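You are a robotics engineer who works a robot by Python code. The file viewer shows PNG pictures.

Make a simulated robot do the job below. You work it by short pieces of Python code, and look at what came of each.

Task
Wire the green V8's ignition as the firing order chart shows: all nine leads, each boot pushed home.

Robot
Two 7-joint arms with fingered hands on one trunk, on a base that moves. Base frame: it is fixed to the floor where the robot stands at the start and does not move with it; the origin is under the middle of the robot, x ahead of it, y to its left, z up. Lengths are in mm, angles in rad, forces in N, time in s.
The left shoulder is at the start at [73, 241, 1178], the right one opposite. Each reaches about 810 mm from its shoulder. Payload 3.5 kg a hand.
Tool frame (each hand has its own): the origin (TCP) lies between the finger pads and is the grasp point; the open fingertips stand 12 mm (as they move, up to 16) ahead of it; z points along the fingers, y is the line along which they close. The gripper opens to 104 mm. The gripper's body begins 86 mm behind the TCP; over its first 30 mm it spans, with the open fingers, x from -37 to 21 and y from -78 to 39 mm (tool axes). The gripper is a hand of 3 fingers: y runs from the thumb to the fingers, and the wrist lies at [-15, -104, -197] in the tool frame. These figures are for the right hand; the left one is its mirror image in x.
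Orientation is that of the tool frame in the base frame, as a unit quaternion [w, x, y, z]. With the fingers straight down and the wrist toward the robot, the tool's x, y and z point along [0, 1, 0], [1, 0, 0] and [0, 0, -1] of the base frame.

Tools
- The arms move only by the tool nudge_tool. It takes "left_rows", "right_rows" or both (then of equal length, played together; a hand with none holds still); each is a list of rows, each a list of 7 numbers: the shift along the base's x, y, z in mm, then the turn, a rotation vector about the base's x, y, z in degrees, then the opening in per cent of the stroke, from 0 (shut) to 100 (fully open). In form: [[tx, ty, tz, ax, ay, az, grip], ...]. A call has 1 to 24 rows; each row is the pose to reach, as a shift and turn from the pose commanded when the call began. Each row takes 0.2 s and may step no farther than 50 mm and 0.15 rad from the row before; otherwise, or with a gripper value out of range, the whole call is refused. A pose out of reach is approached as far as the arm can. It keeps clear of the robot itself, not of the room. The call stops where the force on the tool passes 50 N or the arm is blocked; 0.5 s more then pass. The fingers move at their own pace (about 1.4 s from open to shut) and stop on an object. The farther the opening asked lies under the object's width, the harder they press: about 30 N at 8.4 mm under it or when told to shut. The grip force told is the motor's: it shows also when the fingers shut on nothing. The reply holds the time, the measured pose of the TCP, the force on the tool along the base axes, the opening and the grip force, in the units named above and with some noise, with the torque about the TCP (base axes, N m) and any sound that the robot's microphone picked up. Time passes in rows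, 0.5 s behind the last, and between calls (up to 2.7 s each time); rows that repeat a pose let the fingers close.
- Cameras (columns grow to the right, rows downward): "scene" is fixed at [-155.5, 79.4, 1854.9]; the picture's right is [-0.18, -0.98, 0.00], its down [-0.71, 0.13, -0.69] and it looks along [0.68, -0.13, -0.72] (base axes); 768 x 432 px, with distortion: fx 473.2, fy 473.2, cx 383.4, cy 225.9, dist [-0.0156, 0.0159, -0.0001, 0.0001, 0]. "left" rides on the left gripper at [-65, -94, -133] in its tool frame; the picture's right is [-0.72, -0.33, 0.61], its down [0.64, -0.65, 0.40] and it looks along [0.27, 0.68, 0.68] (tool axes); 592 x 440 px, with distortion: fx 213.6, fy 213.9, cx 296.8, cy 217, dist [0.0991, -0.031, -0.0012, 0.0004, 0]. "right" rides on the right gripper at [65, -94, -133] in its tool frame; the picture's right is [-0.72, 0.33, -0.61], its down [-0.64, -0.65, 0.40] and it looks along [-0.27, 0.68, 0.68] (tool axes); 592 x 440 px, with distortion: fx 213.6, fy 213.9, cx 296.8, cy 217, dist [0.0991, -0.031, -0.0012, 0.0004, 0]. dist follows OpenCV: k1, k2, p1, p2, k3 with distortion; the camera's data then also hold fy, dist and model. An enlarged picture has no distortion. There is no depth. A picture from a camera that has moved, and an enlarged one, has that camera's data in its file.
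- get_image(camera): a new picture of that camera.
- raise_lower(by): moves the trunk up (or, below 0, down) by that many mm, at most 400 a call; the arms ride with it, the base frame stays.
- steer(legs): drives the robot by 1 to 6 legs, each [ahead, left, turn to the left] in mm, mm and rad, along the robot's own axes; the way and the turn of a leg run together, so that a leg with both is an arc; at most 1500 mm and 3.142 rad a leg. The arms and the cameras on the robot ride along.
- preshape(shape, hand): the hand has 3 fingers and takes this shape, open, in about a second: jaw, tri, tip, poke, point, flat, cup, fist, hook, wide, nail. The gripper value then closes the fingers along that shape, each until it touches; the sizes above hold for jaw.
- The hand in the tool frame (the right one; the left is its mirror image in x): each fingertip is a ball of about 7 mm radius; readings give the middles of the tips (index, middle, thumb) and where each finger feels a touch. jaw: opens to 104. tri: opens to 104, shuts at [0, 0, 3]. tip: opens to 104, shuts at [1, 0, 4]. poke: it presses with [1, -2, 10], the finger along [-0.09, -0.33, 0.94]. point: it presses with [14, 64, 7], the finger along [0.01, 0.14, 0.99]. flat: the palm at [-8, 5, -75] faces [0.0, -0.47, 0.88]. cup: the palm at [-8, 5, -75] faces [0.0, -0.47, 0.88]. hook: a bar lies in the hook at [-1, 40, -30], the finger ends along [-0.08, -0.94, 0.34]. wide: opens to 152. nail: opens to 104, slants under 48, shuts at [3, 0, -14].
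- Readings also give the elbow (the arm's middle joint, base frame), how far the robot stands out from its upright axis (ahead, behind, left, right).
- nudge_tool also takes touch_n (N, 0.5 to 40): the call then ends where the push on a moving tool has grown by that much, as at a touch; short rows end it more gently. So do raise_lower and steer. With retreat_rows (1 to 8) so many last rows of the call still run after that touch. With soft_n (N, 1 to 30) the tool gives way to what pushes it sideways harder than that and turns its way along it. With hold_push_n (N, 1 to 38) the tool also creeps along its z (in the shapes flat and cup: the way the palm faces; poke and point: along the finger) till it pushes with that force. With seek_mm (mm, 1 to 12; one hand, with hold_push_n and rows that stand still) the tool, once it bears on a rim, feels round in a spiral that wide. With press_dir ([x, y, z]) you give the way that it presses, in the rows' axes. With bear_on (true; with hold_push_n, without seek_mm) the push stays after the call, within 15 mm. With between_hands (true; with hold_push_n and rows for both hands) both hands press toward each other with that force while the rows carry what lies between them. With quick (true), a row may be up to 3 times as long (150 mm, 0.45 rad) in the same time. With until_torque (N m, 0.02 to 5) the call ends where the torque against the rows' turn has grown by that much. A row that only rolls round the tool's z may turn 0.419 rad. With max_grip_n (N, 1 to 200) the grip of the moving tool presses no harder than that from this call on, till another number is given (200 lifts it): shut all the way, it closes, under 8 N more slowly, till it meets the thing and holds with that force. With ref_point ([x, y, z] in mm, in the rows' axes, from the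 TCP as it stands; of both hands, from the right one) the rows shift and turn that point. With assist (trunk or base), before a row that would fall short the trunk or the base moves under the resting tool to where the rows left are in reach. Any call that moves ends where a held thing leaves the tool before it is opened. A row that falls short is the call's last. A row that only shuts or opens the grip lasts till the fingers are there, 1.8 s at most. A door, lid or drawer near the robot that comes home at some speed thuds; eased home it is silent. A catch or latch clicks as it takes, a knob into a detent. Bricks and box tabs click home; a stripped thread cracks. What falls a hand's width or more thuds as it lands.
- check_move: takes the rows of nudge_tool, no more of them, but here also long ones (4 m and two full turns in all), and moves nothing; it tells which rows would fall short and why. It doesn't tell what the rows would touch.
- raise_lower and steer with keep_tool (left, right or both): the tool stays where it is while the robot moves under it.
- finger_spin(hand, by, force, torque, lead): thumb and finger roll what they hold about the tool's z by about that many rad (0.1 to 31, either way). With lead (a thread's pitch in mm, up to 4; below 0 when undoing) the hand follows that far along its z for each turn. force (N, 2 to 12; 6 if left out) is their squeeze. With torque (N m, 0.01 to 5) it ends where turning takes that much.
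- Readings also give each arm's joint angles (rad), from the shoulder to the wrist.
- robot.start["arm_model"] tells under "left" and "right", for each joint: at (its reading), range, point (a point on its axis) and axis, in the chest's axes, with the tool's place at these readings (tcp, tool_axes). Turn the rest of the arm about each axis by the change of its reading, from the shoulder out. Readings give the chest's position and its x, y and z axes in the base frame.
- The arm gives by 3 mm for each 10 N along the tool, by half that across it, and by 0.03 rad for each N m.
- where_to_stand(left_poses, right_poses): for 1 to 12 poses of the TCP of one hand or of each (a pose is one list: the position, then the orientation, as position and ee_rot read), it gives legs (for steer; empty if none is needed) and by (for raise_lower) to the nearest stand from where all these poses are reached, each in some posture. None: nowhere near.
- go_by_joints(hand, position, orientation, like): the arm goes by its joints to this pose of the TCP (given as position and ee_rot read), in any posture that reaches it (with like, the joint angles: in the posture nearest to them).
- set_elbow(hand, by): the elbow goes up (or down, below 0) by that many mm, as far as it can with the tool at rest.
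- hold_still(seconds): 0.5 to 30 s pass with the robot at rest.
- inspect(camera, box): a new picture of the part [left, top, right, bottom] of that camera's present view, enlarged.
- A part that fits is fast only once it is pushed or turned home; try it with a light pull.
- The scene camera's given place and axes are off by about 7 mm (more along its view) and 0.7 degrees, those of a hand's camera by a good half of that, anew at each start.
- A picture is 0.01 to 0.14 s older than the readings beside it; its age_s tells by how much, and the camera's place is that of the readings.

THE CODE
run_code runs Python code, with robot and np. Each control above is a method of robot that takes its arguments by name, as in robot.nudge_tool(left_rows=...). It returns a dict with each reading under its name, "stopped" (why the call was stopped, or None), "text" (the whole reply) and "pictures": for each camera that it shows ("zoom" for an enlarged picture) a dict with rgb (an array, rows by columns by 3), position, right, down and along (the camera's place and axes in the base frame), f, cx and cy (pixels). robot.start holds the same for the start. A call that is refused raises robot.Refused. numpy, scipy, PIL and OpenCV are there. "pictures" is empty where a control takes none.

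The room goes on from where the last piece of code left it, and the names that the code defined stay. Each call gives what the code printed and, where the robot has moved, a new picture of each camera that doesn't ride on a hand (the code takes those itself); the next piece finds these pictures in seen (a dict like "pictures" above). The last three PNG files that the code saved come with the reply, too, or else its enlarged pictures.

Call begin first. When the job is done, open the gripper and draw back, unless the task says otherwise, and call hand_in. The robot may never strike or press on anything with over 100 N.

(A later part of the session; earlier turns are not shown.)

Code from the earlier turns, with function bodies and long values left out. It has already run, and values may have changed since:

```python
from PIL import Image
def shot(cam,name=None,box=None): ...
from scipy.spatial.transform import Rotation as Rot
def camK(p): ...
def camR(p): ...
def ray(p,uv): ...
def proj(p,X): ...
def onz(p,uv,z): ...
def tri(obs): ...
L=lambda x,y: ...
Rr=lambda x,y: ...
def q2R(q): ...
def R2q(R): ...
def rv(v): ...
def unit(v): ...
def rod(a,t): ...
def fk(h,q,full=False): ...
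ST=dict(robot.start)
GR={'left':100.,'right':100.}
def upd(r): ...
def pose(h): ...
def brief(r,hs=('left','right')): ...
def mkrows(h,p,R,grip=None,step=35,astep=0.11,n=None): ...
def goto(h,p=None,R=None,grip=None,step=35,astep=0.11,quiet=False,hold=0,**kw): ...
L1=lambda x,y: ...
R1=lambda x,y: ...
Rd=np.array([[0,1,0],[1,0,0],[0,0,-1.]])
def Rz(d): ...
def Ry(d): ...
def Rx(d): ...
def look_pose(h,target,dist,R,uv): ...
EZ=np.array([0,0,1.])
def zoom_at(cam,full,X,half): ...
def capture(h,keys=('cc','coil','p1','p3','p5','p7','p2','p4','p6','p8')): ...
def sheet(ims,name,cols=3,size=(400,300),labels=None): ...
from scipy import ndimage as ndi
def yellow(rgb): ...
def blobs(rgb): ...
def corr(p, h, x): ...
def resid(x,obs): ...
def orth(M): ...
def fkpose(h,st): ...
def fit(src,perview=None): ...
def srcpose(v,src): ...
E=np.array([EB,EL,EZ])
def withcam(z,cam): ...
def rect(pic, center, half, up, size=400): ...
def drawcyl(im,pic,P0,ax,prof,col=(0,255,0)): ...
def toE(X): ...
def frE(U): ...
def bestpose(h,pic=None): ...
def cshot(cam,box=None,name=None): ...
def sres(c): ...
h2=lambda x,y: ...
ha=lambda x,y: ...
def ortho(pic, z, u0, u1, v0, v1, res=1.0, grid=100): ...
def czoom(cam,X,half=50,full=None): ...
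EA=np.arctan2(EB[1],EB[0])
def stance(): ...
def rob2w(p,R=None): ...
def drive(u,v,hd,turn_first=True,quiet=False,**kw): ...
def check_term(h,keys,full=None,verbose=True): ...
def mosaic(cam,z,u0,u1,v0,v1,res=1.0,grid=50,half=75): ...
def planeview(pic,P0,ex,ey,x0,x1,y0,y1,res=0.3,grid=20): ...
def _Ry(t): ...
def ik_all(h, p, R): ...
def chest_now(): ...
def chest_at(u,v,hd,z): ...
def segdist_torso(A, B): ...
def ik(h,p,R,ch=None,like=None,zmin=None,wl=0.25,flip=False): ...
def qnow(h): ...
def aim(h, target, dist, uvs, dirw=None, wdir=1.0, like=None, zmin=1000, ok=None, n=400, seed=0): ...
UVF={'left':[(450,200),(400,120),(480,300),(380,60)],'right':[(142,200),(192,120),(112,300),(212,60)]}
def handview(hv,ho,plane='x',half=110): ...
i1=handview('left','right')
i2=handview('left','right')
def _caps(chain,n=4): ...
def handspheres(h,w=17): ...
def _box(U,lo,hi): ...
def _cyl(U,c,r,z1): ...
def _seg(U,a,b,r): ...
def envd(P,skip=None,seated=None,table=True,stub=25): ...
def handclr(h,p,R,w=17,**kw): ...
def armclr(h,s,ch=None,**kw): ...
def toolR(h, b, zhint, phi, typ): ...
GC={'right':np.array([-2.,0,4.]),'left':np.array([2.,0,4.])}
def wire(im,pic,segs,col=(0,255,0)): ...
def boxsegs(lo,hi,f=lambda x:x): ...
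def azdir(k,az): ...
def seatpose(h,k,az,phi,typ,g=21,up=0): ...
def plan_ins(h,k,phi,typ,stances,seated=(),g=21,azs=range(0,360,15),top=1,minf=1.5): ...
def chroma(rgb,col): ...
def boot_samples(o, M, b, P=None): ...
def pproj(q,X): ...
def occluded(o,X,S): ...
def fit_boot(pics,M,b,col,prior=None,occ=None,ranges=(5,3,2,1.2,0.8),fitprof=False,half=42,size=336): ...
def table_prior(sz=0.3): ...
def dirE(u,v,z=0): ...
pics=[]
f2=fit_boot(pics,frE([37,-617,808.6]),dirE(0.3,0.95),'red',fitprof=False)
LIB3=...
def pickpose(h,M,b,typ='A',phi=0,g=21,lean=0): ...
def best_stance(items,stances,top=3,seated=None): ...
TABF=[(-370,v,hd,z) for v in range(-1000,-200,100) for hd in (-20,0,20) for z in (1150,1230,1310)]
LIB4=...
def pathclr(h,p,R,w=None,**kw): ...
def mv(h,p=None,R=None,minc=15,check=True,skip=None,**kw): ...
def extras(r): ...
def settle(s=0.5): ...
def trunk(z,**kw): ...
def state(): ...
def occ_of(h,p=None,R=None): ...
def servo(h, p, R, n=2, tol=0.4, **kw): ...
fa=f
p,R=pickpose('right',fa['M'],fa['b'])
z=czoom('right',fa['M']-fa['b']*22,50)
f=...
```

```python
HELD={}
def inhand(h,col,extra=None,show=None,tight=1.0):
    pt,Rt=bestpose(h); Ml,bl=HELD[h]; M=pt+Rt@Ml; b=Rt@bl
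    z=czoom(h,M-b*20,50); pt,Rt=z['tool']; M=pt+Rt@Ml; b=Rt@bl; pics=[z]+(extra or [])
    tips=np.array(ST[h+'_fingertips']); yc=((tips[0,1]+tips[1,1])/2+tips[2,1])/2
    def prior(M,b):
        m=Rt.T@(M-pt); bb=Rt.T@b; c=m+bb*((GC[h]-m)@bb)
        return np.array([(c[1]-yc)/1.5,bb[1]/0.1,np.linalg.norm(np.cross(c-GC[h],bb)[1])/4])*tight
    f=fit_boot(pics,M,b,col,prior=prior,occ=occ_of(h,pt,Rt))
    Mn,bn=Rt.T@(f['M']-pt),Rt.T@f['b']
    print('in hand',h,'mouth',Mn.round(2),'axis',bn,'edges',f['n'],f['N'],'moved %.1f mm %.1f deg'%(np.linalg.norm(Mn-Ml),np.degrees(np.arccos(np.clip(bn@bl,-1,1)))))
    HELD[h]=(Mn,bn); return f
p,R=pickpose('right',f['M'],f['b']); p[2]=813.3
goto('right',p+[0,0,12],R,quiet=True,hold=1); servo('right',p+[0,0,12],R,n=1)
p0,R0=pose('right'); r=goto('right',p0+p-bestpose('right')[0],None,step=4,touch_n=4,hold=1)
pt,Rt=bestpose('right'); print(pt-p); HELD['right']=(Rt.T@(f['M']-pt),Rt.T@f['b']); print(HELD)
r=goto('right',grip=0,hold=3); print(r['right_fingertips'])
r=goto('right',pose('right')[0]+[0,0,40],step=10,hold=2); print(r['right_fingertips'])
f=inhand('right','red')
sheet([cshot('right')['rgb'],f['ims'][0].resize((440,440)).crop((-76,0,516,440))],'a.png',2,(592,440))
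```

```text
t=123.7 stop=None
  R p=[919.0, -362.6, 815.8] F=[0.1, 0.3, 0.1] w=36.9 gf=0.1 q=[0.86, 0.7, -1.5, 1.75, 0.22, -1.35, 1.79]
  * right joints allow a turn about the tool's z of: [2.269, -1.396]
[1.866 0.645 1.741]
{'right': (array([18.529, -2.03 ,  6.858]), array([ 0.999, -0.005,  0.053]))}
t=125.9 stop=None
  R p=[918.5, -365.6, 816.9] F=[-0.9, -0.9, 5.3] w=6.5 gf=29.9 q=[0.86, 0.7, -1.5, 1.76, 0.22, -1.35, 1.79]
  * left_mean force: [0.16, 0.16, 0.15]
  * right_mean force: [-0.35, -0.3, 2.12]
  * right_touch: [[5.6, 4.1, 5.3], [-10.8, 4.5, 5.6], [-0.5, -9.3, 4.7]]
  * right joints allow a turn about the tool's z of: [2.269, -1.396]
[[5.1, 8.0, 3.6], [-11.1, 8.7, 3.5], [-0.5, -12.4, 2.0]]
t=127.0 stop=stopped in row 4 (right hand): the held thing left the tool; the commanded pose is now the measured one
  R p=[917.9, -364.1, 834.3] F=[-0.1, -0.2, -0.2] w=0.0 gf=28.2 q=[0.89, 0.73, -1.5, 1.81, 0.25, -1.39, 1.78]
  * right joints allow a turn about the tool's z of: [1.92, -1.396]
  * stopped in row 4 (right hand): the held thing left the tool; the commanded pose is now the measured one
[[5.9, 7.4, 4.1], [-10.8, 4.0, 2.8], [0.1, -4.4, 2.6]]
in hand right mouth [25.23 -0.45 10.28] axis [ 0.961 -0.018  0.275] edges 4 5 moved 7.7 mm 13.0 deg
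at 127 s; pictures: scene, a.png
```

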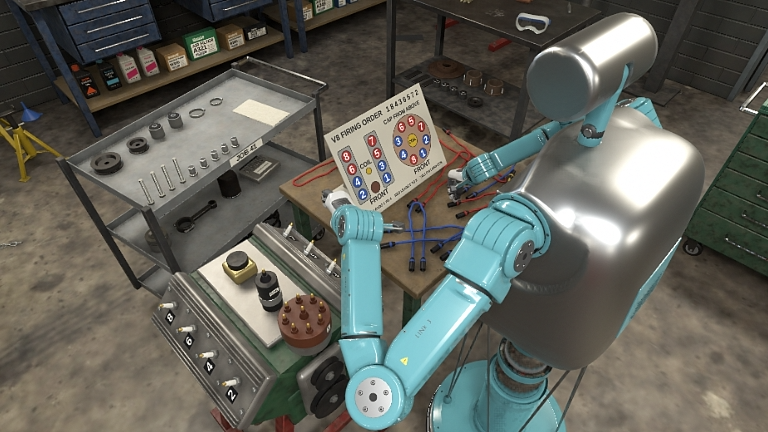

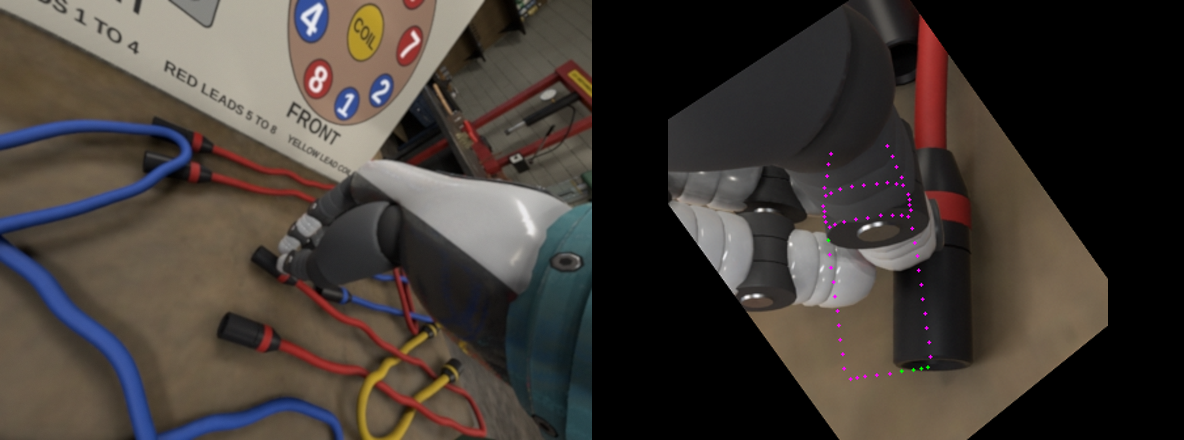

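```python
M0,b0=frE([88.6,-637.2,808.3]),dirE(0.452,0.891,-0.05)
p,R=pickpose('right',M0,b0)
goto('right',p+[0,0,70],R,grip=36,quiet=True); settle()
z=czoom('right',M0-b0*22,50)
f=fit_boot([z],M0,b0,'red',prior=table_prior(0.7),occ=occ_of('right')); print(toE(f['M']),E@f['b'],f['n'],f['N'])
p,R=pickpose('right',f['M'],f['b']); p[2]=822
goto('right',p,R,quiet=True,hold=2); print(bestpose('right')[0]-p); servo('right',p,R,n=2); print(bestpose('right')[0]-p)
r=goto('right',pose('right')[0]+[0,0,-16],None,step=1.5,touch_n=2.5); r=settle(); print(bestpose('right')[0]-p,r['right_fingertips'])
z=czoom('right',f['M']-f['b']*22,50); 
sheet([f['ims'][0],rect(z,f['M']-f['b']*22,42,-f['b'])['rgb']],'a.png',2,(400,400))
```

```text
* left_mean force [-0.14, 0.04, 0.08]
  * right_mean force [-0.19, -0.04, -0.16]
[  89.713 -638.688  807.054] [ 0.467  0.882 -0.068] 62 62
[1.242 2.138 0.895]
[-0.687  0.021  0.663]
t=132.8 stop=stopped in row 9 (right hand): the force on the tool changed by as much as was asked; the commanded pose now lies on the row's line, as far along as the tool got
  R p=[918.9, -365.7, 813.2] F=[-0.2, 0.4, 0.3] w=37.1 gf=0.0 q=[0.86, 0.7, -1.52, 1.74, 0.22, -1.35, 1.8]
  * right_touch: [[9.5, 27.1, 11.4], None, None]
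  * right joints allow a turn about the tool's z of: [2.269, -1.396]
  * stopped in row 9 (right hand): the force on the tool changed by as much as was asked; the commanded pose now lies on the row's line, as far along as the tool got
  * left_mean force [0.03, 0.05, 0.0]
  * right_mean force [-0.7, 0.13, 0.41]
  * right_touch [[10.1, 27.6, 11.7], None, None]
[-0.109 -0.766 -9.185] [[6.1, 26.3, 3.6], [-10.3, 26.0, 4.6], [0.7, -27.2, 2.8]]
at 133 s; pictures: scene, a.png
```

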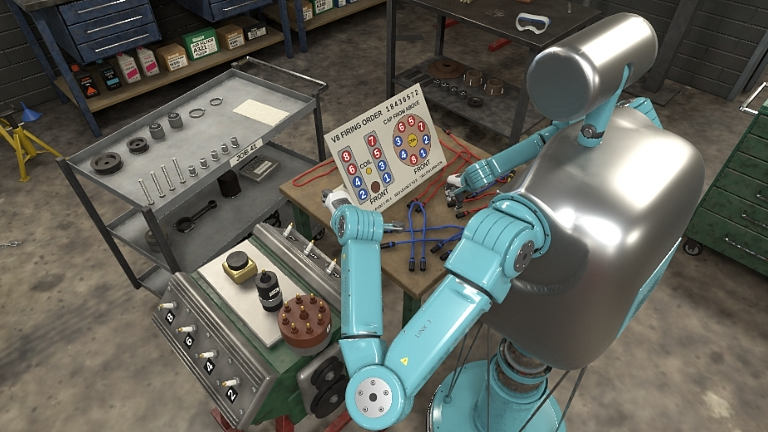

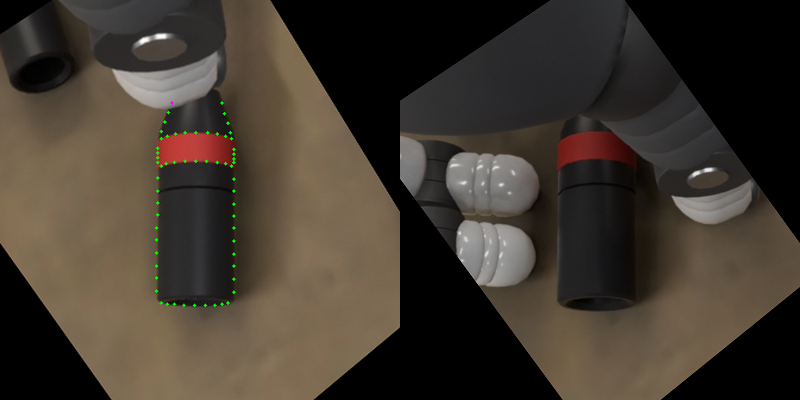

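```python
pt,Rt=bestpose('right'); HELD['right']=(Rt.T@(f['M']-pt),Rt.T@f['b']); print(HELD)
def settle(s=0.5):
    r=upd(robot.hold_still(seconds=s)); return r
def extras(r):
    for k,v in r.items():
        if k not in robot.start and 'joints allow' not in k and 'mean force' not in k and not k.startswith('stopped'): print('  *',k,v)
def tips(h): print('  tips',ST[h+'_fingertips'],'w',ST[h+'_grip_width'],'gf',ST[h+'_grip_force'],'F',ST[h+'_contact_force'],'z',ST[h+'_position'][2])
r=goto('right',pose('right')[0]+[0,0,-1.0],Rx(0)@pose('right')[1],grip=22,quiet=True,hold=1); tips('right'); extras(r)
r=goto('right',grip=0,hold=4,max_grip_n=12,quiet=True); tips('right'); extras(r)
r=goto('right',pose('right')[0]+[0,0,30],step=6,hold=2,quiet=True); tips('right'); extras(r)
f=inhand('right','red')
sheet([cshot('right')['rgb'],f['ims'][0].resize((440,440)).crop((-76,0,516,440))],'a.png',2,(592,440))
```

```text
{'right': (array([19.73 ,  0.266,  5.661]), array([0.998, 0.004, 0.063]))}
  tips [[6.1, 15.0, 2.9], [-11.3, 18.8, 3.0], [0.7, -13.3, 2.3]] w 24.5 gf 21.2 F [-0.4, 0.0, 0.2] z 812.0
  * right_touch [[6.2, 7.4, 4.0], None, [0.3, -6.1, 0.7]]
  tips [[5.9, 13.6, 2.5], [-11.4, 15.7, 3.5], [0.9, -11.3, 0.7]] w 19.3 gf 11.8 F [0.3, 0.0, 0.5] z 811.8
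  * right_touch [[6.4, 9.4, 4.1], [-11.8, 9.9, 2.0], [1.3, -5.9, 0.5]]
  tips [[5.9, 13.6, 2.5], [-11.4, 15.7, 3.5], [0.5, -11.7, 1.5]] w 17.9 gf 12.1 F [0.0, 0.1, 0.0] z 840.5
  * right_touch [[5.1, 8.7, 3.4], [-10.7, 9.5, 2.5], [-0.3, -6.3, 0.1]]
in hand right mouth [19.72  1.06  4.4 ] axis [ 0.997 -0.046  0.064] edges 33 33 moved 1.5 mm 2.8 deg
at 137 s; pictures: scene, a.png
```

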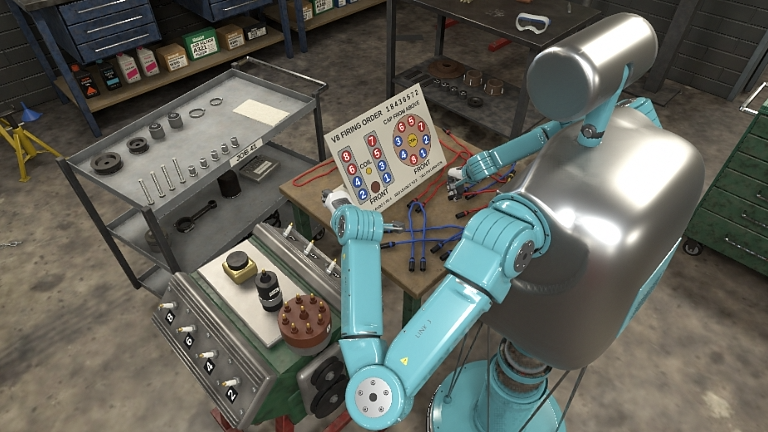

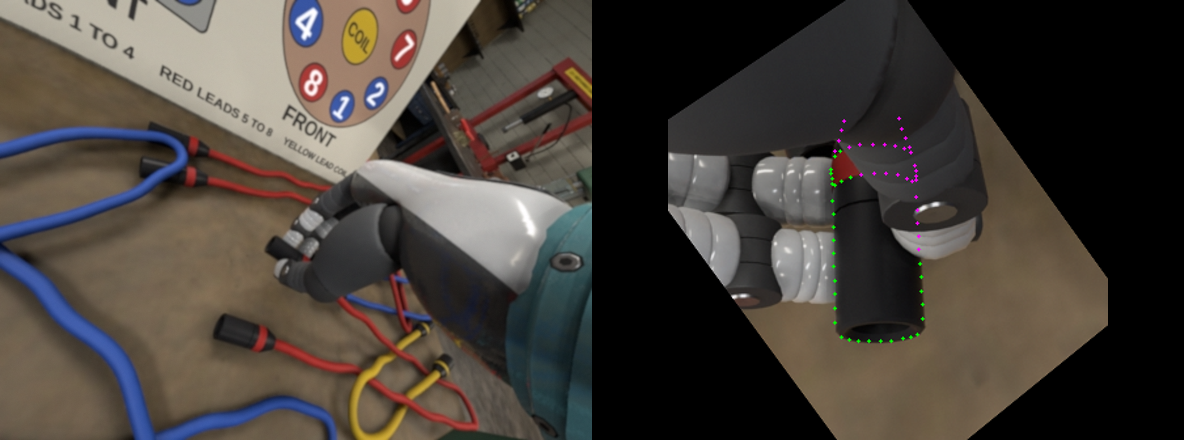

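```python
tg=frE([0,-850,810])
bst=aim('left',tg,450,UVF['left'],dirE(0.35,-0.7,-0.6),ok=lambda p,R:min(handclr('left',p,R,104))>60 and toE(p)[1]>-560); print(bst[0],toE(bst[1]))
mv('right',frE([60,-720,950]),step=15)
mv('left',bst[1],bst[2])
def look(h,X,half=100):
    return czoom(h,X,half)['rgb']
settle(); i1=look('left',tg+[0,0,40],110)
mv('right',frE([40,-780,1040]),step=15); settle(); i2=look('left',tg+[0,0,40],110); tips('right')
sheet([i1,i2],'a.png',2,(592,440))
```

```text
-0.023338106202551268 [ -31.045 -548.705  958.197]
  * right_touch [[6.5, 8.9, 4.5], [-11.0, 10.3, 2.7], [0.7, -7.4, 2.0]]
Traceback (most recent call last):
  File "code38", line 5, in <module>
    mv('left',bst[1],bst[2])
    ~~^^^^^^^^^^^^^^^^^^^^^^
RuntimeError: left hand would fall short: row 1, 2, 3, 4, 5, 6, 7, 8, 9, 10, 11, 12, 13 (row 1: joint 4 at its end (1 is at the shoulder); short by 28.0 mm and 0.035 rad; another posture of the arm reaches the last pose; with assist the robot looks for a place from which the rows are in reach)
left fingertips at the last pose, as now bent (base frame): [[823.0, -353.0, 960.0], [826.0, -336.0, 960.0], [708.0, -3
at 139 s; pictures: scene
```

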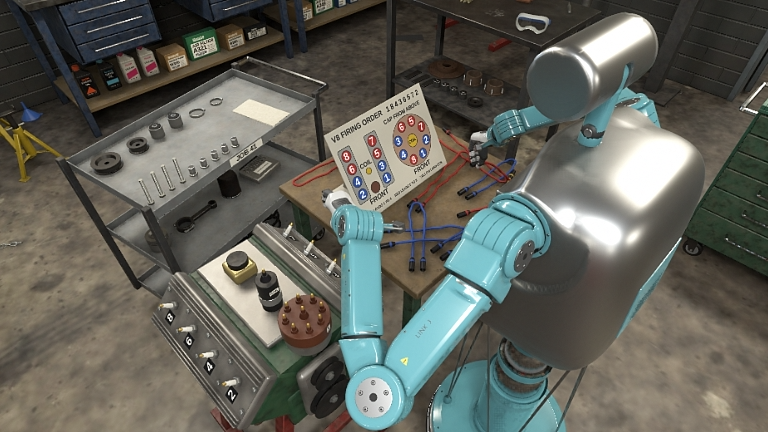

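```python
LIB5=r'''
def runpath(h,path,hold=0,quiet=True,**kw):
    i=0
    while i<len(path):
        p0,R0=pose(h); seg=path[i:i+22]; i+=len(seg)
        rows=[list(map(float,np.r_[p-p0,np.degrees(Rot.from_matrix(R@R0.T).as_rotvec()),GR[h]])) for p,R in seg]
        if i>=len(path): rows+=[rows[-1]]*min(hold,2)
        r=upd(robot.nudge_tool(**{h+'_rows':rows},**kw))
        if r['stopped']: print('!! stopped',r['stopped']); break
    return r
def jpath(h,q1,p,R,step=32,astep=0.1):
    q0=qnow(h); c,C=chest_now(); ts=np.linspace(0,1,60); F=[fk(h,q0+(q1-q0)*t) for t in ts]; F=[(C@a+c,C@B) for a,B in F]
    p0,R0=pose(h); d0,d1=p0-F[0][0],p-F[-1][0]; w0=Rot.from_matrix(R0@F[0][1].T).as_rotvec(); w1=Rot.from_matrix(R@F[-1][1].T).as_rotvec()
    F=[(a+d0*(1-t)+d1*t,rv(w0*(1-t)+w1*t)@B) for (a,B),t in zip(F,ts)]
    s=np.r_[0,np.cumsum([max(np.linalg.norm(F[i+1][0]-F[i][0])/step,Rot.from_matrix(F[i+1][1]@F[i][1].T).magnitude()/astep,np.abs(q1-q0).max()/59/0.2) for i in range(59)])]
    n=max(1,int(np.ceil(s[-1]))); out=[]
    for x in np.linspace(0,s[-1],n+1)[1:]:
        k=np.interp(x,s,np.arange(60)); i=min(int(k),58); f=k-i
        out.append((F[i][0]*(1-f)+F[i+1][0]*f,rv(Rot.from_matrix(F[i+1][1]@F[i][1].T).as_rotvec()*f)@F[i][1]))
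    return out
def pathclr2(h,path,**kw):
    w=max(17,ST[h+'_grip_width']); ho='left' if h=='right' else 'right'
    So,_=handspheres(ho,max(17,ST[ho+'_grip_width'])); po,Ro=pose(ho); Po=po+So[:,:3]@Ro.T; S,_=handspheres(h,w); c=[];d=[]
    for pp,RR in path:
        c.append(min(handclr(h,pp,RR,w,**kw))); P=pp+S[:,:3]@RR.T
        d.append((np.linalg.norm(P[:,None]-Po[None],axis=2)-S[:,3][:,None]-So[:,3][None]).min())
    return min(c),min(d)
def mvj(h,p,R,q=None,minc=20,grip=None,step=32,astep=0.1,**kw):
    p=np.array(p,float)
    if q is None: q=ik(h,p,R,like=qnow(h),zmin=930)['q']
    path=jpath(h,np.array(q),p,R,step,astep); c,d=pathclr2(h,path)
    if c<minc or d<20: raise RuntimeError('jpath clearance %s: env %.1f other hand %.1f'%(h,c,d))
    if grip is not None: GR[h]=grip
    r=runpath(h,path,**kw); p1,R1=pose(h); e=np.linalg.norm(p1-p); a=np.degrees(Rot.from_matrix(R@R1.T).magnitude())
    if e>6 or a>2.5: print('!!',h,'err %.1f mm %.1f deg'%(e,a),qnow(h),q,r['text'].split('\n')[-2:])
    return r
def look(h,X,half=100): return czoom(h,X,half)['rgb']
'''
exec(LIB5); open('lib_mv2.py','w').write(LIB5)
bst=aim('left',tg,520,UVF['left'],dirE(0.25,-0.7,-0.6),ok=lambda p,R:min(handclr('left',p,R,104))>60 and toE(p)[1]>-500,n=800); print(bst[0],toE(bst[1]),bst[3]['q'])
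mvj('left',bst[1],bst[2],bst[3]['q'])
settle(); i1=look('left',tg+[0,0,40],100)
mv('right',frE([40,-780,1040]),step=15); settle(); i2=look('left',tg+[0,0,40],100); tips('right')
sheet([i1,i2],'a.png',2,(592,440))
```

```text
0.07589854519381656 [ -10.431 -497.074 1004.641] [ 0.76   0.191 -1.088  2.104  0.438 -1.55   0.53 ]
  * right_touch [[4.2, 10.0, 2.8], [-6.3, 8.3, 9.7], [1.5, -5.3, 2.7]]
  tips [[6.1, 11.6, 4.8], [-10.8, 11.5, 3.8], [1.7, -9.1, 2.0]] w 11.9 gf 12.1 F [0.5, -0.1, 0.0] z 1039.6
at 146 s; pictures: scene, a.png
```

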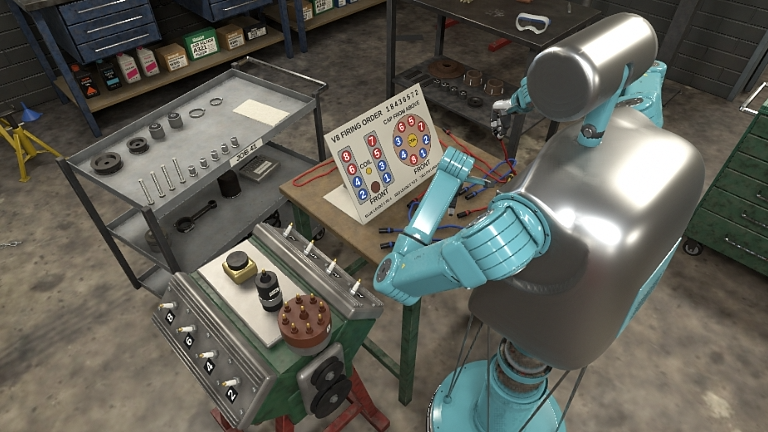

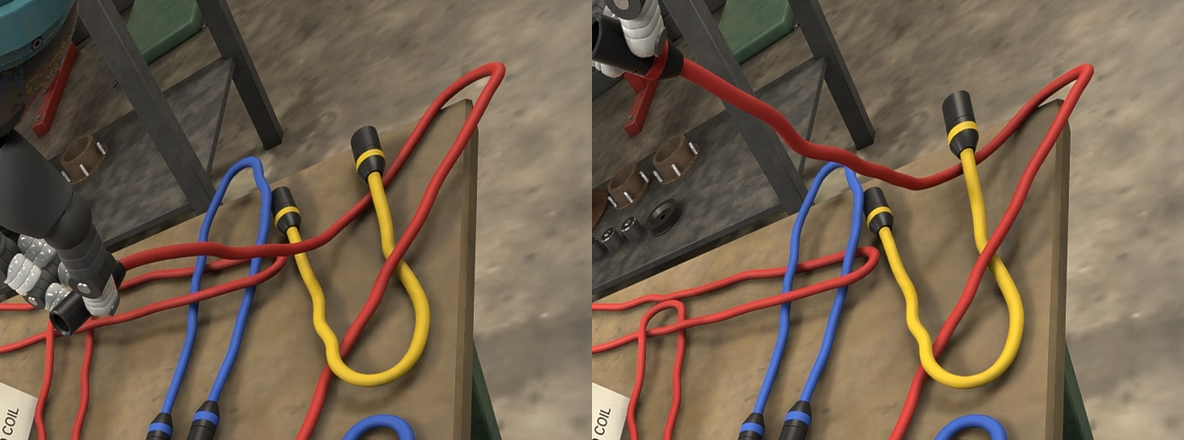

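```python
pt,Rt=bestpose('right')
zl=czoom('left',pt,50)
f=inhand('right','red',extra=[zl],tight=0.3); print(Rt.T@(zl['position']-pt))
sheet(f['ims']+[zl['rgb']],'a.png',3,(440,440)); print(ST['right_touch'],ST['right_wrist_torque'],ST['right_mean force'])
```

```text
in hand right mouth [ 23.81 -16.4   -5.29] axis [ 0.48  -0.762 -0.434] edges 21 24 moved 20.4 mm 60.9 deg
[ 194.331 -301.365  -96.227]
[[4.6, 9.3, 3.2], [-6.0, 8.7, 10.3], [2.3, -4.6, 3.1]] [0.03, -0.01, 0.02] [0.06, -0.08, 0.02]
at 146 s; pictures: a.png
```

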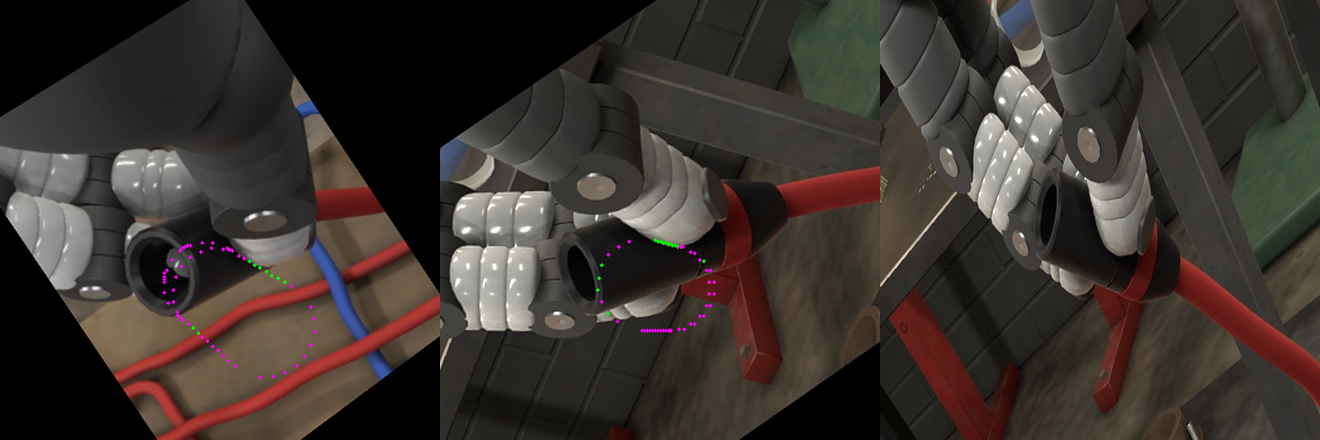

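```python
def inhand2(h,col,other=True,tight=0.5,starts=None):
    ho='left' if h=='right' else 'right'; pt,Rt=bestpose(h); Ml,bl=HELD[h]
    z=czoom(h,pt+Rt@(Ml-bl*20),50); pics=[z]
    if other: pics.append(czoom(ho,pt+Rt@(Ml-bl*20),50))
    pt,Rt=z['tool']; tp=np.array(ST[h+'_fingertips']); yc=((tp[0,1]+tp[1,1])/2+tp[2,1])/2
    def prior(M,b):
        m=Rt.T@(M-pt); bb=Rt.T@b; c=m+bb*((GC[h]-m)@bb)
        return np.array([(c[1]-yc)/1.5,bb[1]/0.12,np.cross(c-GC[h],bb)[1]/4])*tight
    best=None
    for (m,b) in (starts or [(Ml,bl)]):
        f=fit_boot(pics,pt+Rt@np.array(m,float),Rt@unit(b),col,prior=prior,occ=occ_of(h,pt,Rt))
        if best is None or f['n']>best['n']: best=f
    f=best; Mn,bn=Rt.T@(f['M']-pt),Rt.T@f['b']
    print('in hand',h,'mouth',Mn.round(2),'axis',bn,'edges',f['n'],f['N'],'moved %.1f mm %.1f deg'%(np.linalg.norm(Mn-Ml),np.degrees(np.arccos(np.clip(bn@bl,-1,1)))))
    HELD[h]=(Mn,bn); return f
HELD['right']=(np.array([18,1,-12.]),unit([.7,0,-.7]))
st=[(np.array([3,1,4.])+20*np.array([np.cos(a),0,-np.sin(a)]),[np.cos(a),0,-np.sin(a)]) for a in np.radians([30,45,60])]
f=inhand2('right','red',starts=st); ims=f['ims']
settle(4); tips('right'); f=inhand2('right','red'); ims+=f['ims']
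sheet(ims,'a.png',4,(336,336))
```

```text
in hand right mouth [ 12.96   3.55 -11.36] axis [ 0.561  0.041 -0.827] edges 61 63 moved 5.7 mm 11.1 deg
  tips [[6.1, 11.6, 4.8], [-10.3, 10.1, 2.6], [1.7, -9.1, 2.0]] w 8.6 gf 12.2 F [0.8, 0.1, 0.2] z 1039.6
in hand right mouth [ 11.52   3.17 -11.78] axis [ 0.471  0.037 -0.881] edges 65 71 moved 1.6 mm 6.0 deg
at 150 s; pictures: scene, a.png
```

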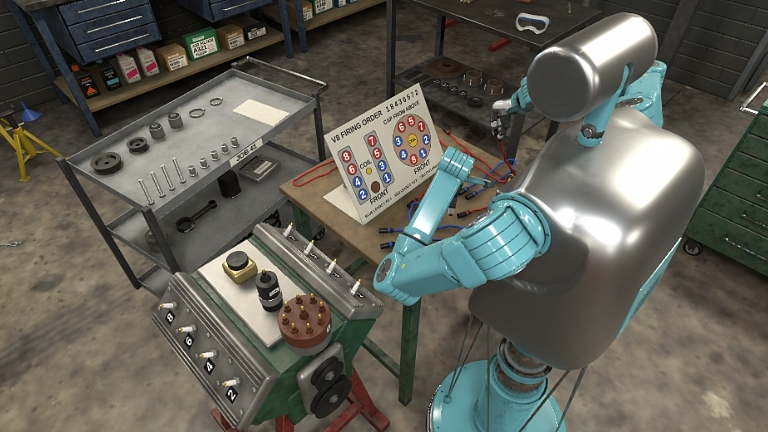

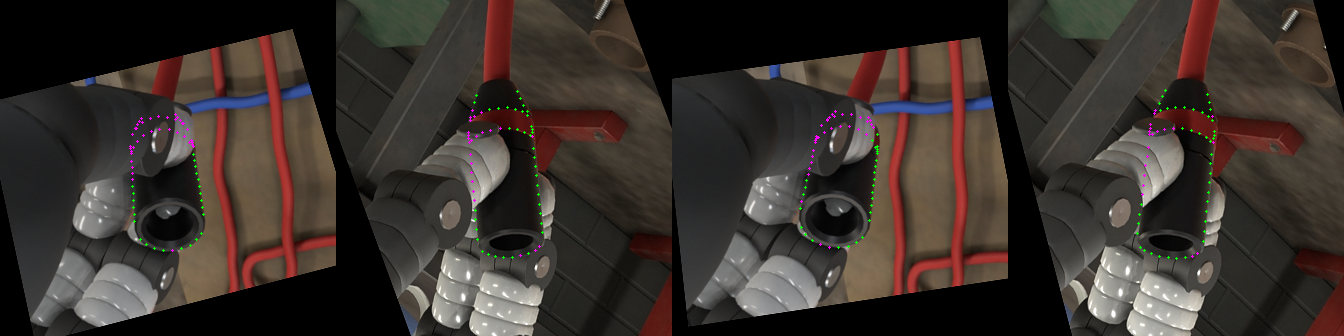

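```python
mv('right',frE([30,-900,1090]),step=20); i1=look('left',tg+[0,0,60],110); tips('right')
mv('right',frE([30,-1000,1130]),step=20); i2=look('left',tg+[0,0,60],110); tips('right'); print(ST['right_touch'])
sheet([i1,i2],'a.png',2,(592,440))
```

```text
* right_touch [[4.9, 9.5, 4.9], [-5.6, 6.5, 7.1], [0.9, -3.2, 3.2]]
  tips [[4.8, 11.3, 4.1], [-10.9, 7.9, 3.1], [0.4, -8.7, 2.6]] w 7.9 gf 12.2 F [0.1, 0.3, -0.2] z 1090.4
  * right_touch [[5.2, 9.5, 3.6], None, [2.6, -4.7, 3.3]]
  tips [[4.8, 11.3, 4.1], [-10.8, 7.0, 1.4], [2.2, -8.5, 2.5]] w 7.3 gf 12.3 F [0.0, 0.6, -0.4] z 1128.3
[[5.2, 9.5, 3.6], None, [2.6, -4.7, 3.3]]
at 155 s; pictures: scene, a.png
```

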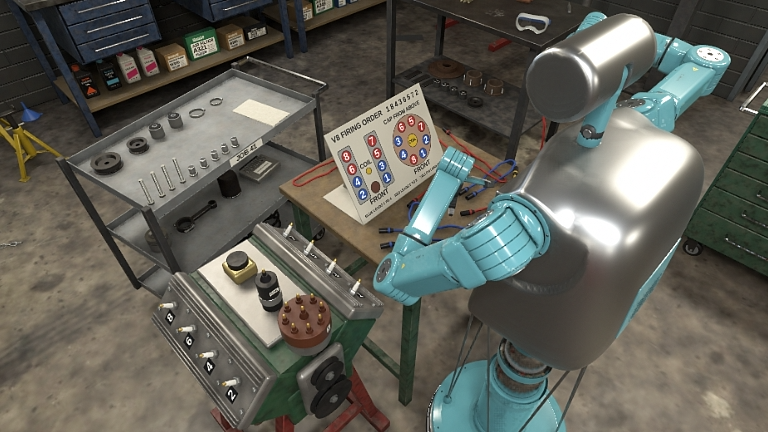

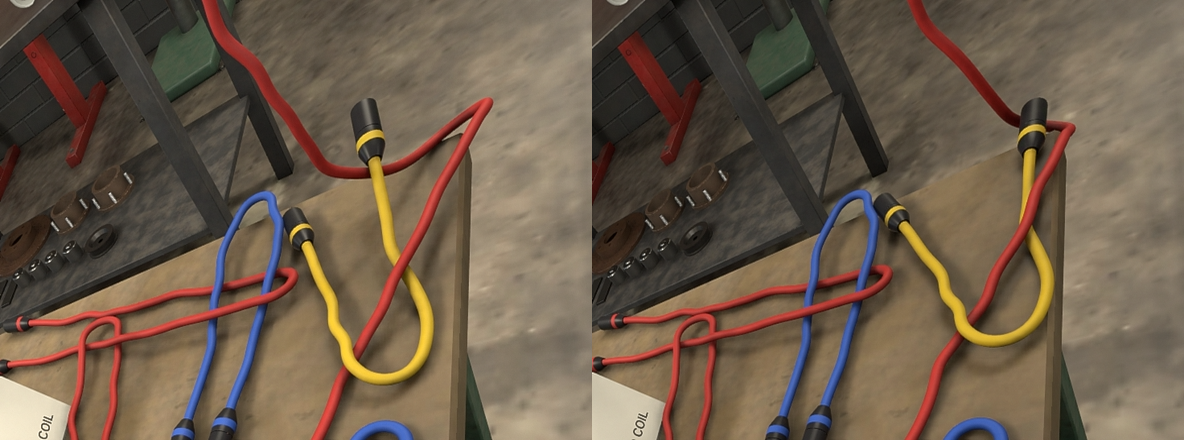

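```python
st=[(np.array([3,2,4.])+18*np.array([np.cos(a),0,-np.sin(a)]),[np.cos(a),0,-np.sin(a)]) for a in np.radians([60,75,90])]
f=inhand2('right','red',starts=st)
zr=cshot('right')
sheet(f['ims']+[zr['rgb'],look('right',frE([-30,-900,810]),90),look('left',frE([-40,-940,820]),50),look('scene',frE([-30,-900,820]),70)],'a.png',3,(440,400))
```

```text
in hand right mouth [  8.91  -1.13 -14.73] axis [ 0.269 -0.054 -0.962] edges 30 37 moved 5.8 mm 13.5 deg
at 155 s; pictures: a.png
```

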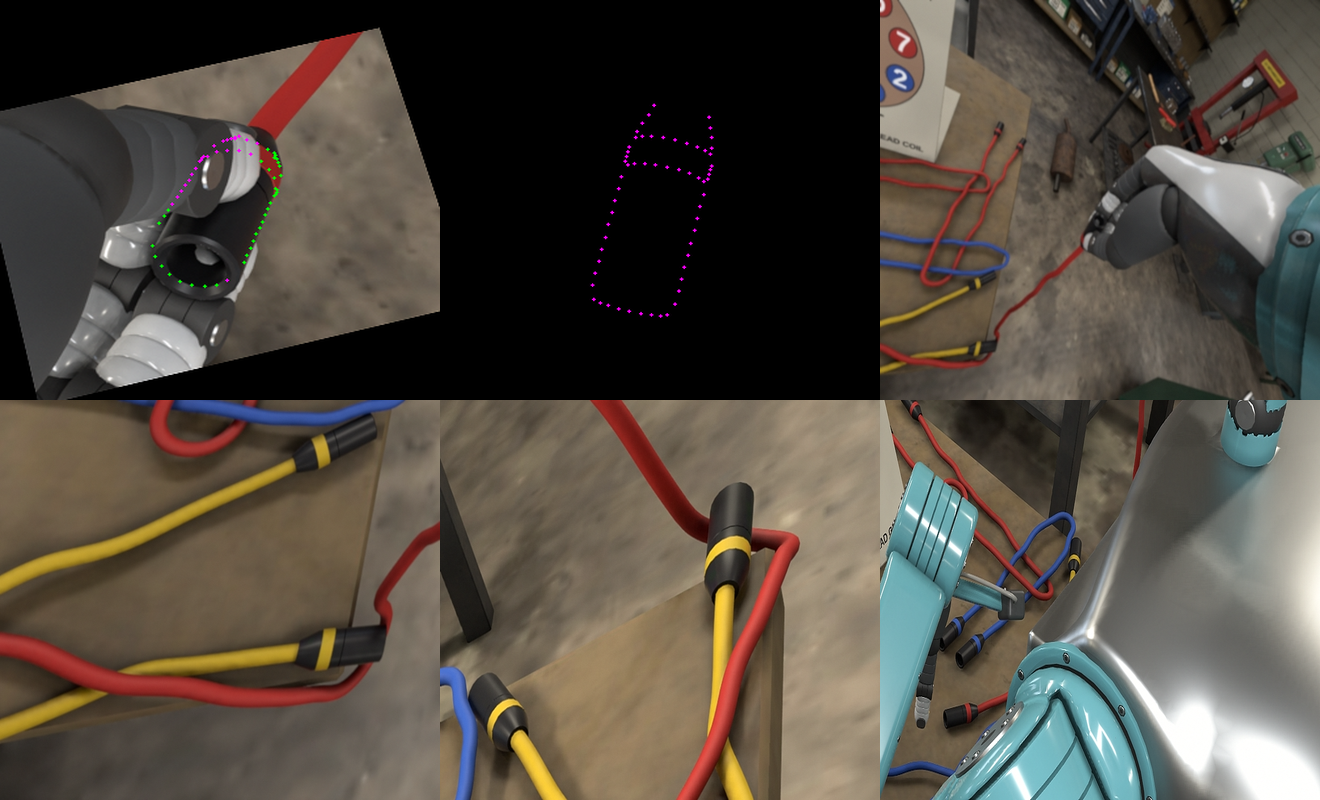

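```python
r=goto('right',frE([40,-1000,1175]),step=15,quiet=True); i1=look('left',frE([-30,-920,840]),70); tips('right')
sheet([i1,look('right',frE([-30,-900,810]),90)],'a.png',2,(592,440))
```

```text
tips [[4.8, 11.3, 4.1], [-10.8, 7.0, 1.4], [1.2, -8.7, 2.2]] w 7.6 gf 11.4 F [0.7, -0.6, -0.5] z 1176.3
at 156 s; pictures: scene, a.png
```

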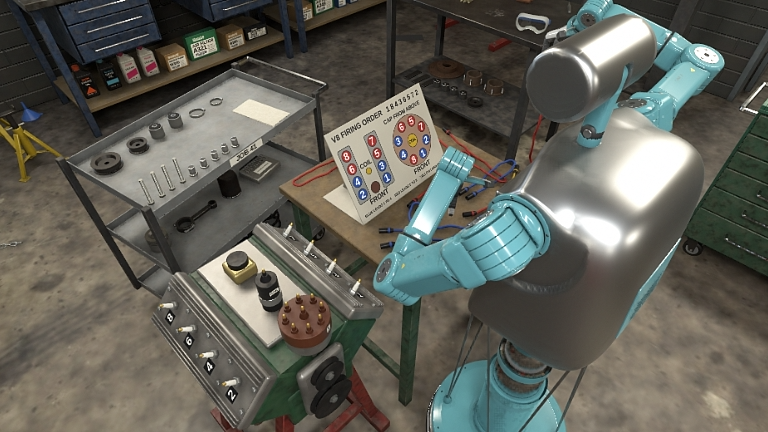

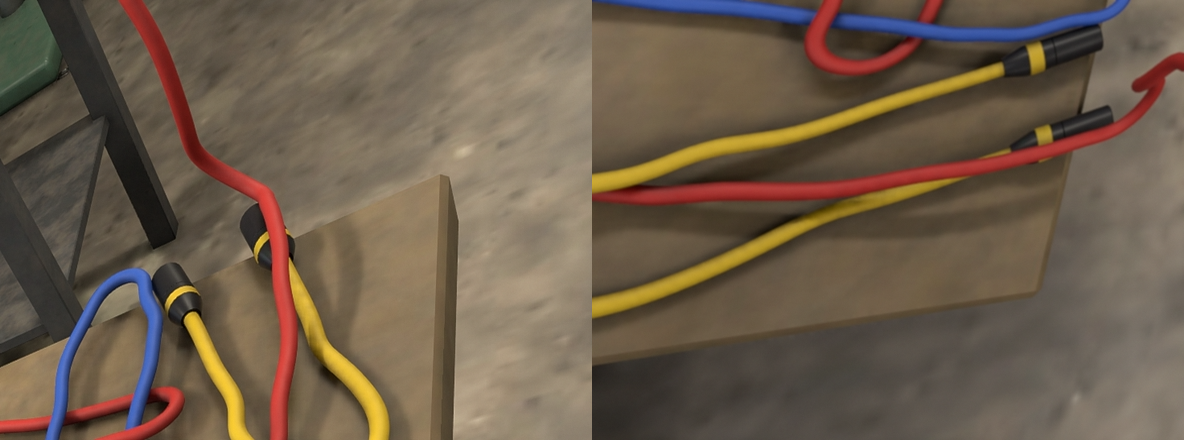

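```python
R=Rz(np.degrees(EA)+10)@Ry(-10)@Rd
r=goto('right',frE([40,-880,1250]),R,step=25,quiet=True); tips('right')
trunk(1400)
r=goto('right',frE([40,-800,1370]),R,step=25,quiet=True); tips('right')
i1=look('left',frE([0,-820,840]),90)
r=goto('right',frE([40,-780,1440]),Rz(np.degrees(EA)+10)@Ry(-20)@Rd,step=15,quiet=True); tips('right')
i2=look('left',frE([0,-820,840]),90); state()
sheet([i1,i2],'a.png',2,(592,440))
```

```text
tips [[4.8, 11.3, 4.1], [-10.8, 7.0, 1.4], [1.2, -8.7, 2.2]] w 7.6 gf 12.3 F [-0.2, 0.6, -1.0] z 1251.7
  * right_touch [[5.2, 9.6, 3.4], [-6.2, 4.6, 7.8], [1.2, -4.0, 2.9]]
  tips [[4.8, 11.3, 4.1], [-10.8, 7.0, 1.4], [-0.9, -8.5, 2.5]] w 7.6 gf 11.9 F [-0.1, 0.1, -0.6] z 1371.1
  tips [[6.6, 10.8, 3.4], [-11.4, 8.0, 2.8], [-0.5, -8.1, 2.3]] w 8.3 gf 11.8 F [1.1, 0.7, -1.0] z 1440.7
t 163 stance [-370. -427.   -0.] chest z 1401.9
  L E [ -10.7 -497.5 1115.1] F [-0.2, 0.4, 1.3] w 103.6 gf 0.0 q [ 0.6   0.11 -0.94  2.06  0.38 -1.59  0.35]
  R E [  39.7 -782.4 1440.7] F [1.1, 0.7, -1.0] w 8.3 gf 11.8 q [ 1.2   1.36 -0.36  2.14  1.44 -1.46  0.52]
at 164 s; pictures: scene, a.png
```

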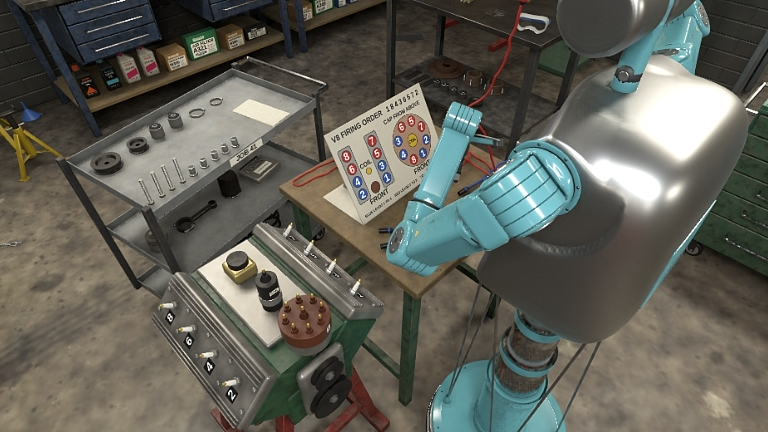

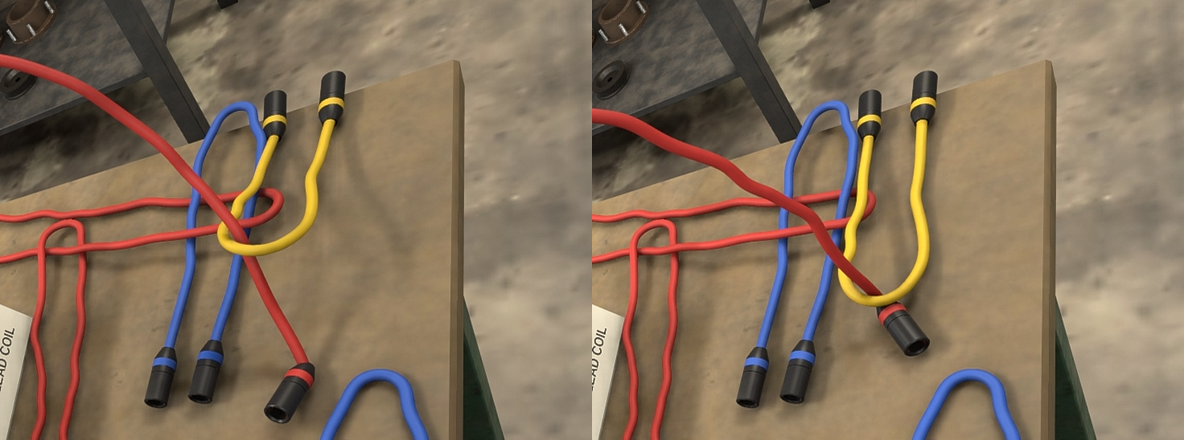

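```python
r=goto('right',frE([40,-780,1490]),step=10,quiet=True); tips('right'); i1=look('left',frE([0,-820,840]),80)
r=goto('right',frE([40,-770,1540]),step=10,quiet=True); tips('right'); i2=look('left',frE([0,-820,840]),80)
sheet([i1,i2],'a.png',2,(592,440))
```

```text
tips [[5.2, 10.7, 4.1], [-10.8, 7.0, 1.9], [2.1, -9.6, 2.9]] w 5.1 gf 12.4 F [0.3, 0.1, -1.0] z 1489.1
  tips [[5.8, 11.5, 3.3], [-10.8, 7.0, 1.9], [0.2, -9.2, 2.0]] w 6.6 gf 12.1 F [-0.4, 1.1, -0.5] z 1540.5
at 168 s; pictures: scene, a.png
```

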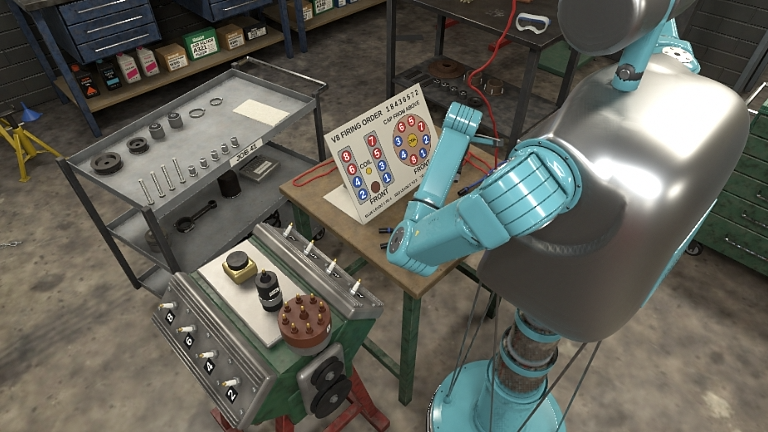

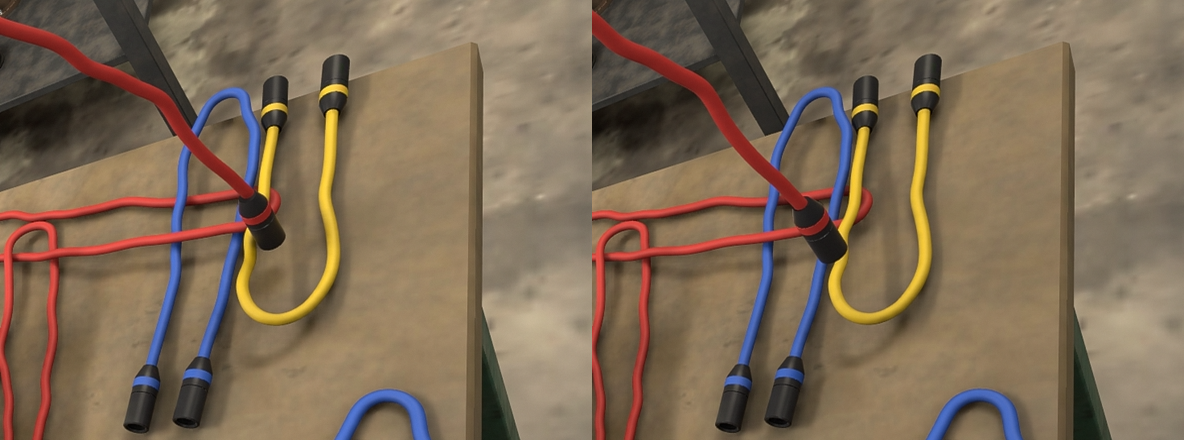

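```python
LIB6=r'''
def find_boots(pic,col,dist,bprior=None):
    # candidates (M,b) from colour bands beside a dark sleeve; dist: rough distance from the camera
    rgb=pic['rgb']; c=chroma(rgb,col)>0.25; g=rgb.astype(int); dark=(g.max(2)<95)&(g.max(2)-g.min(2)<16)
    c=ndi.binary_opening(c,iterations=1); lab,n=ndi.label(c); out=[]
    for i,sl in enumerate(ndi.find_objects(lab)):
        ys,xs=np.nonzero(lab[sl]==i+1); ys=ys+sl[0].start; xs=xs+sl[1].start
        if len(xs)<12: continue
        uv=np.array([xs.mean(),ys.mean()]); o,v=ray(pic,uv)
        q=rect(pic,o+v*dist,45,np.cross(v,[.3,.5,.8]),180); cq=ndi.binary_opening(chroma(q['rgb'],col)>0.25); l2,_=ndi.label(cq)
        near=l2[84:96,84:96]; near=near[near>0]
        if len(near)==0: continue
        yy,xx=np.nonzero(l2==np.bincount(near).argmax()); Pp=np.c_[xx,yy]-89.5
        ev,V=np.linalg.eigh(np.cov(Pp.T)); w=np.ptp(Pp@V[:,1])/2+0.5; t=np.ptp(Pp@V[:,0])/2+0.5
        if not(9<w<28 and t<w*0.95): continue
        d=dist*16.2/w; gq=q['rgb'].astype(int); dk=(gq.max(2)<105)&(gq.max(2)-gq.min(2)<20)
        best=None
        for th in np.radians(np.arange(0,360,10)):
            e=np.array([np.cos(th),np.sin(th)]); e2=np.array([-e[1],e[0]]); k=2*w/16.2
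            pts=np.array([89.5+Pp.mean(0)+e*s*k+e2*l*k for s in (7,11,15,19,22) for l in (-4,0,4)]).astype(int).clip(0,179)
            sc=dk[pts[:,1],pts[:,0]].mean()-0.3*abs(e@V[:,1])
            if best is None or sc>best[0]: best=(sc,e)
        if best[0]<0.4: continue
        b=q['right']*best[1][0]+q['down']*best[1][1]
        if bprior is not None:
            nn=np.cross(v,b); b2=bprior-nn*(nn@bprior)
            if b2@b>0.1: b=unit(b2)
        Cb=o+v*(d+5); out.append((Cb+b*31,b,best[0]))
    return out
def locate(h,X,col,half=70,bprior=-EZ,extra=None,verbose=True,maxd=200,occ=None):
    z=czoom(h,X,half); dist=np.linalg.norm(X-z['position']); C=find_boots(z,col,dist,bprior)
    def off(M):
        v=unit(X-z['position']); d=M-X; return np.linalg.norm(d-v*(d@v))+0.3*abs(d@v)
    C=sorted([c for c in C if off(c[0]-c[1]*22)<maxd],key=lambda c:off(c[0]-c[1]*22))
    if not C: Image.fromarray(z['rgb']).save('a.png'); raise RuntimeError('no boot found')
    M,b,_=C[0]; z=czoom(h,M-b*22,50)
    f=fit_boot([z],M,b,col,occ=occ,ranges=(7,5,3,2,1.2,0.8)); f['pic']=z
    if verbose: print('boot at E',toE(f['M']).round(1),'axis E',E@f['b'],'edges',f['n'],f['N'])
    return f
'''
exec(LIB6); open('lib_find.py','w').write(LIB6)
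X=frE([40,-770,920]); ims=[]
for i in range(5):
    f=locate('left',X,'red'); X=f['M']-f['b']*22; ims+=f['ims']; settle(0.7)
sheet(ims,'a.png',5,(280,280))
```

```text
Traceback (most recent call last):
  File "code47", line 45, in <module>
    f=locate('left',X,'red'); X=f['M']-f['b']*22; ims+=f['ims']; settle(0.7)
RuntimeError: no boot found
at 169 s; pictures: a.png
```

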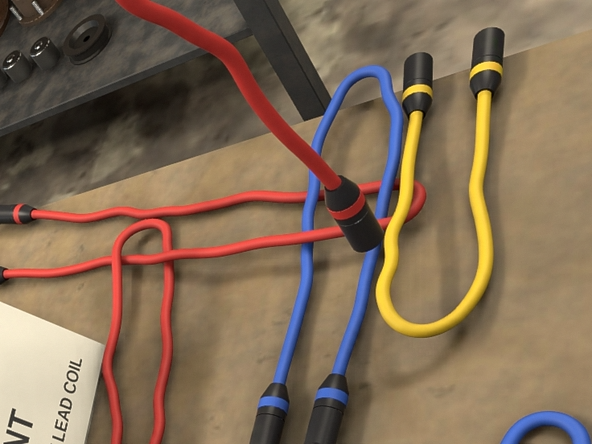

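```python
def seed(z,uvm,uvb,bprior=-EZ):
    o,vm=ray(z,uvm); _,vb=ray(z,uvb); n=unit(np.cross(vm,vb)); b=unit(bprior-n*(n@bprior))
    t=np.linalg.lstsq(np.c_[vm,-vb],b*31,rcond=None)[0]; return o+vm*t[0],b
z=czoom('left',X,70); M,b=seed(z,(368,241),(347,204)); print(toE(M))
ims=[]
for i in range(5):
    z=czoom('left',M-b*22,50); f=fit_boot([z],M,b,'red',ranges=(7,5,3,2,1.2,0.8)); M,b=f['M'],f['b']; ims+=f['ims']; print(toE(M).round(1),E@b,f['n'],f['N'])
    if i<4: settle(0.5)
sheet(ims,'a.png',5,(280,280)); tips('right')
```

```text
[  36.562 -806.449  852.774]
[  32.9 -799.4  862.5] [ 0.003  0.001 -1.   ] 50 57
[  35.3 -802.5  862.3] [ 0.01  -0.005 -1.   ] 55 58
[  36.  -803.6  861.3] [ 0.009 -0.004 -1.   ] 55 58
[  36.2 -804.2  860.7] [ 0.007 -0.005 -1.   ] 53 57
[  35.6 -802.8  862.3] [ 0.012 -0.008 -1.   ] 53 58
  tips [[5.8, 11.5, 3.3], [-10.8, 7.0, 1.9], [0.2, -9.2, 2.0]] w 6.6 gf 11.8 F [-0.5, 0.1, -0.8] z 1540.8
at 171 s; pictures: scene, a.png
```

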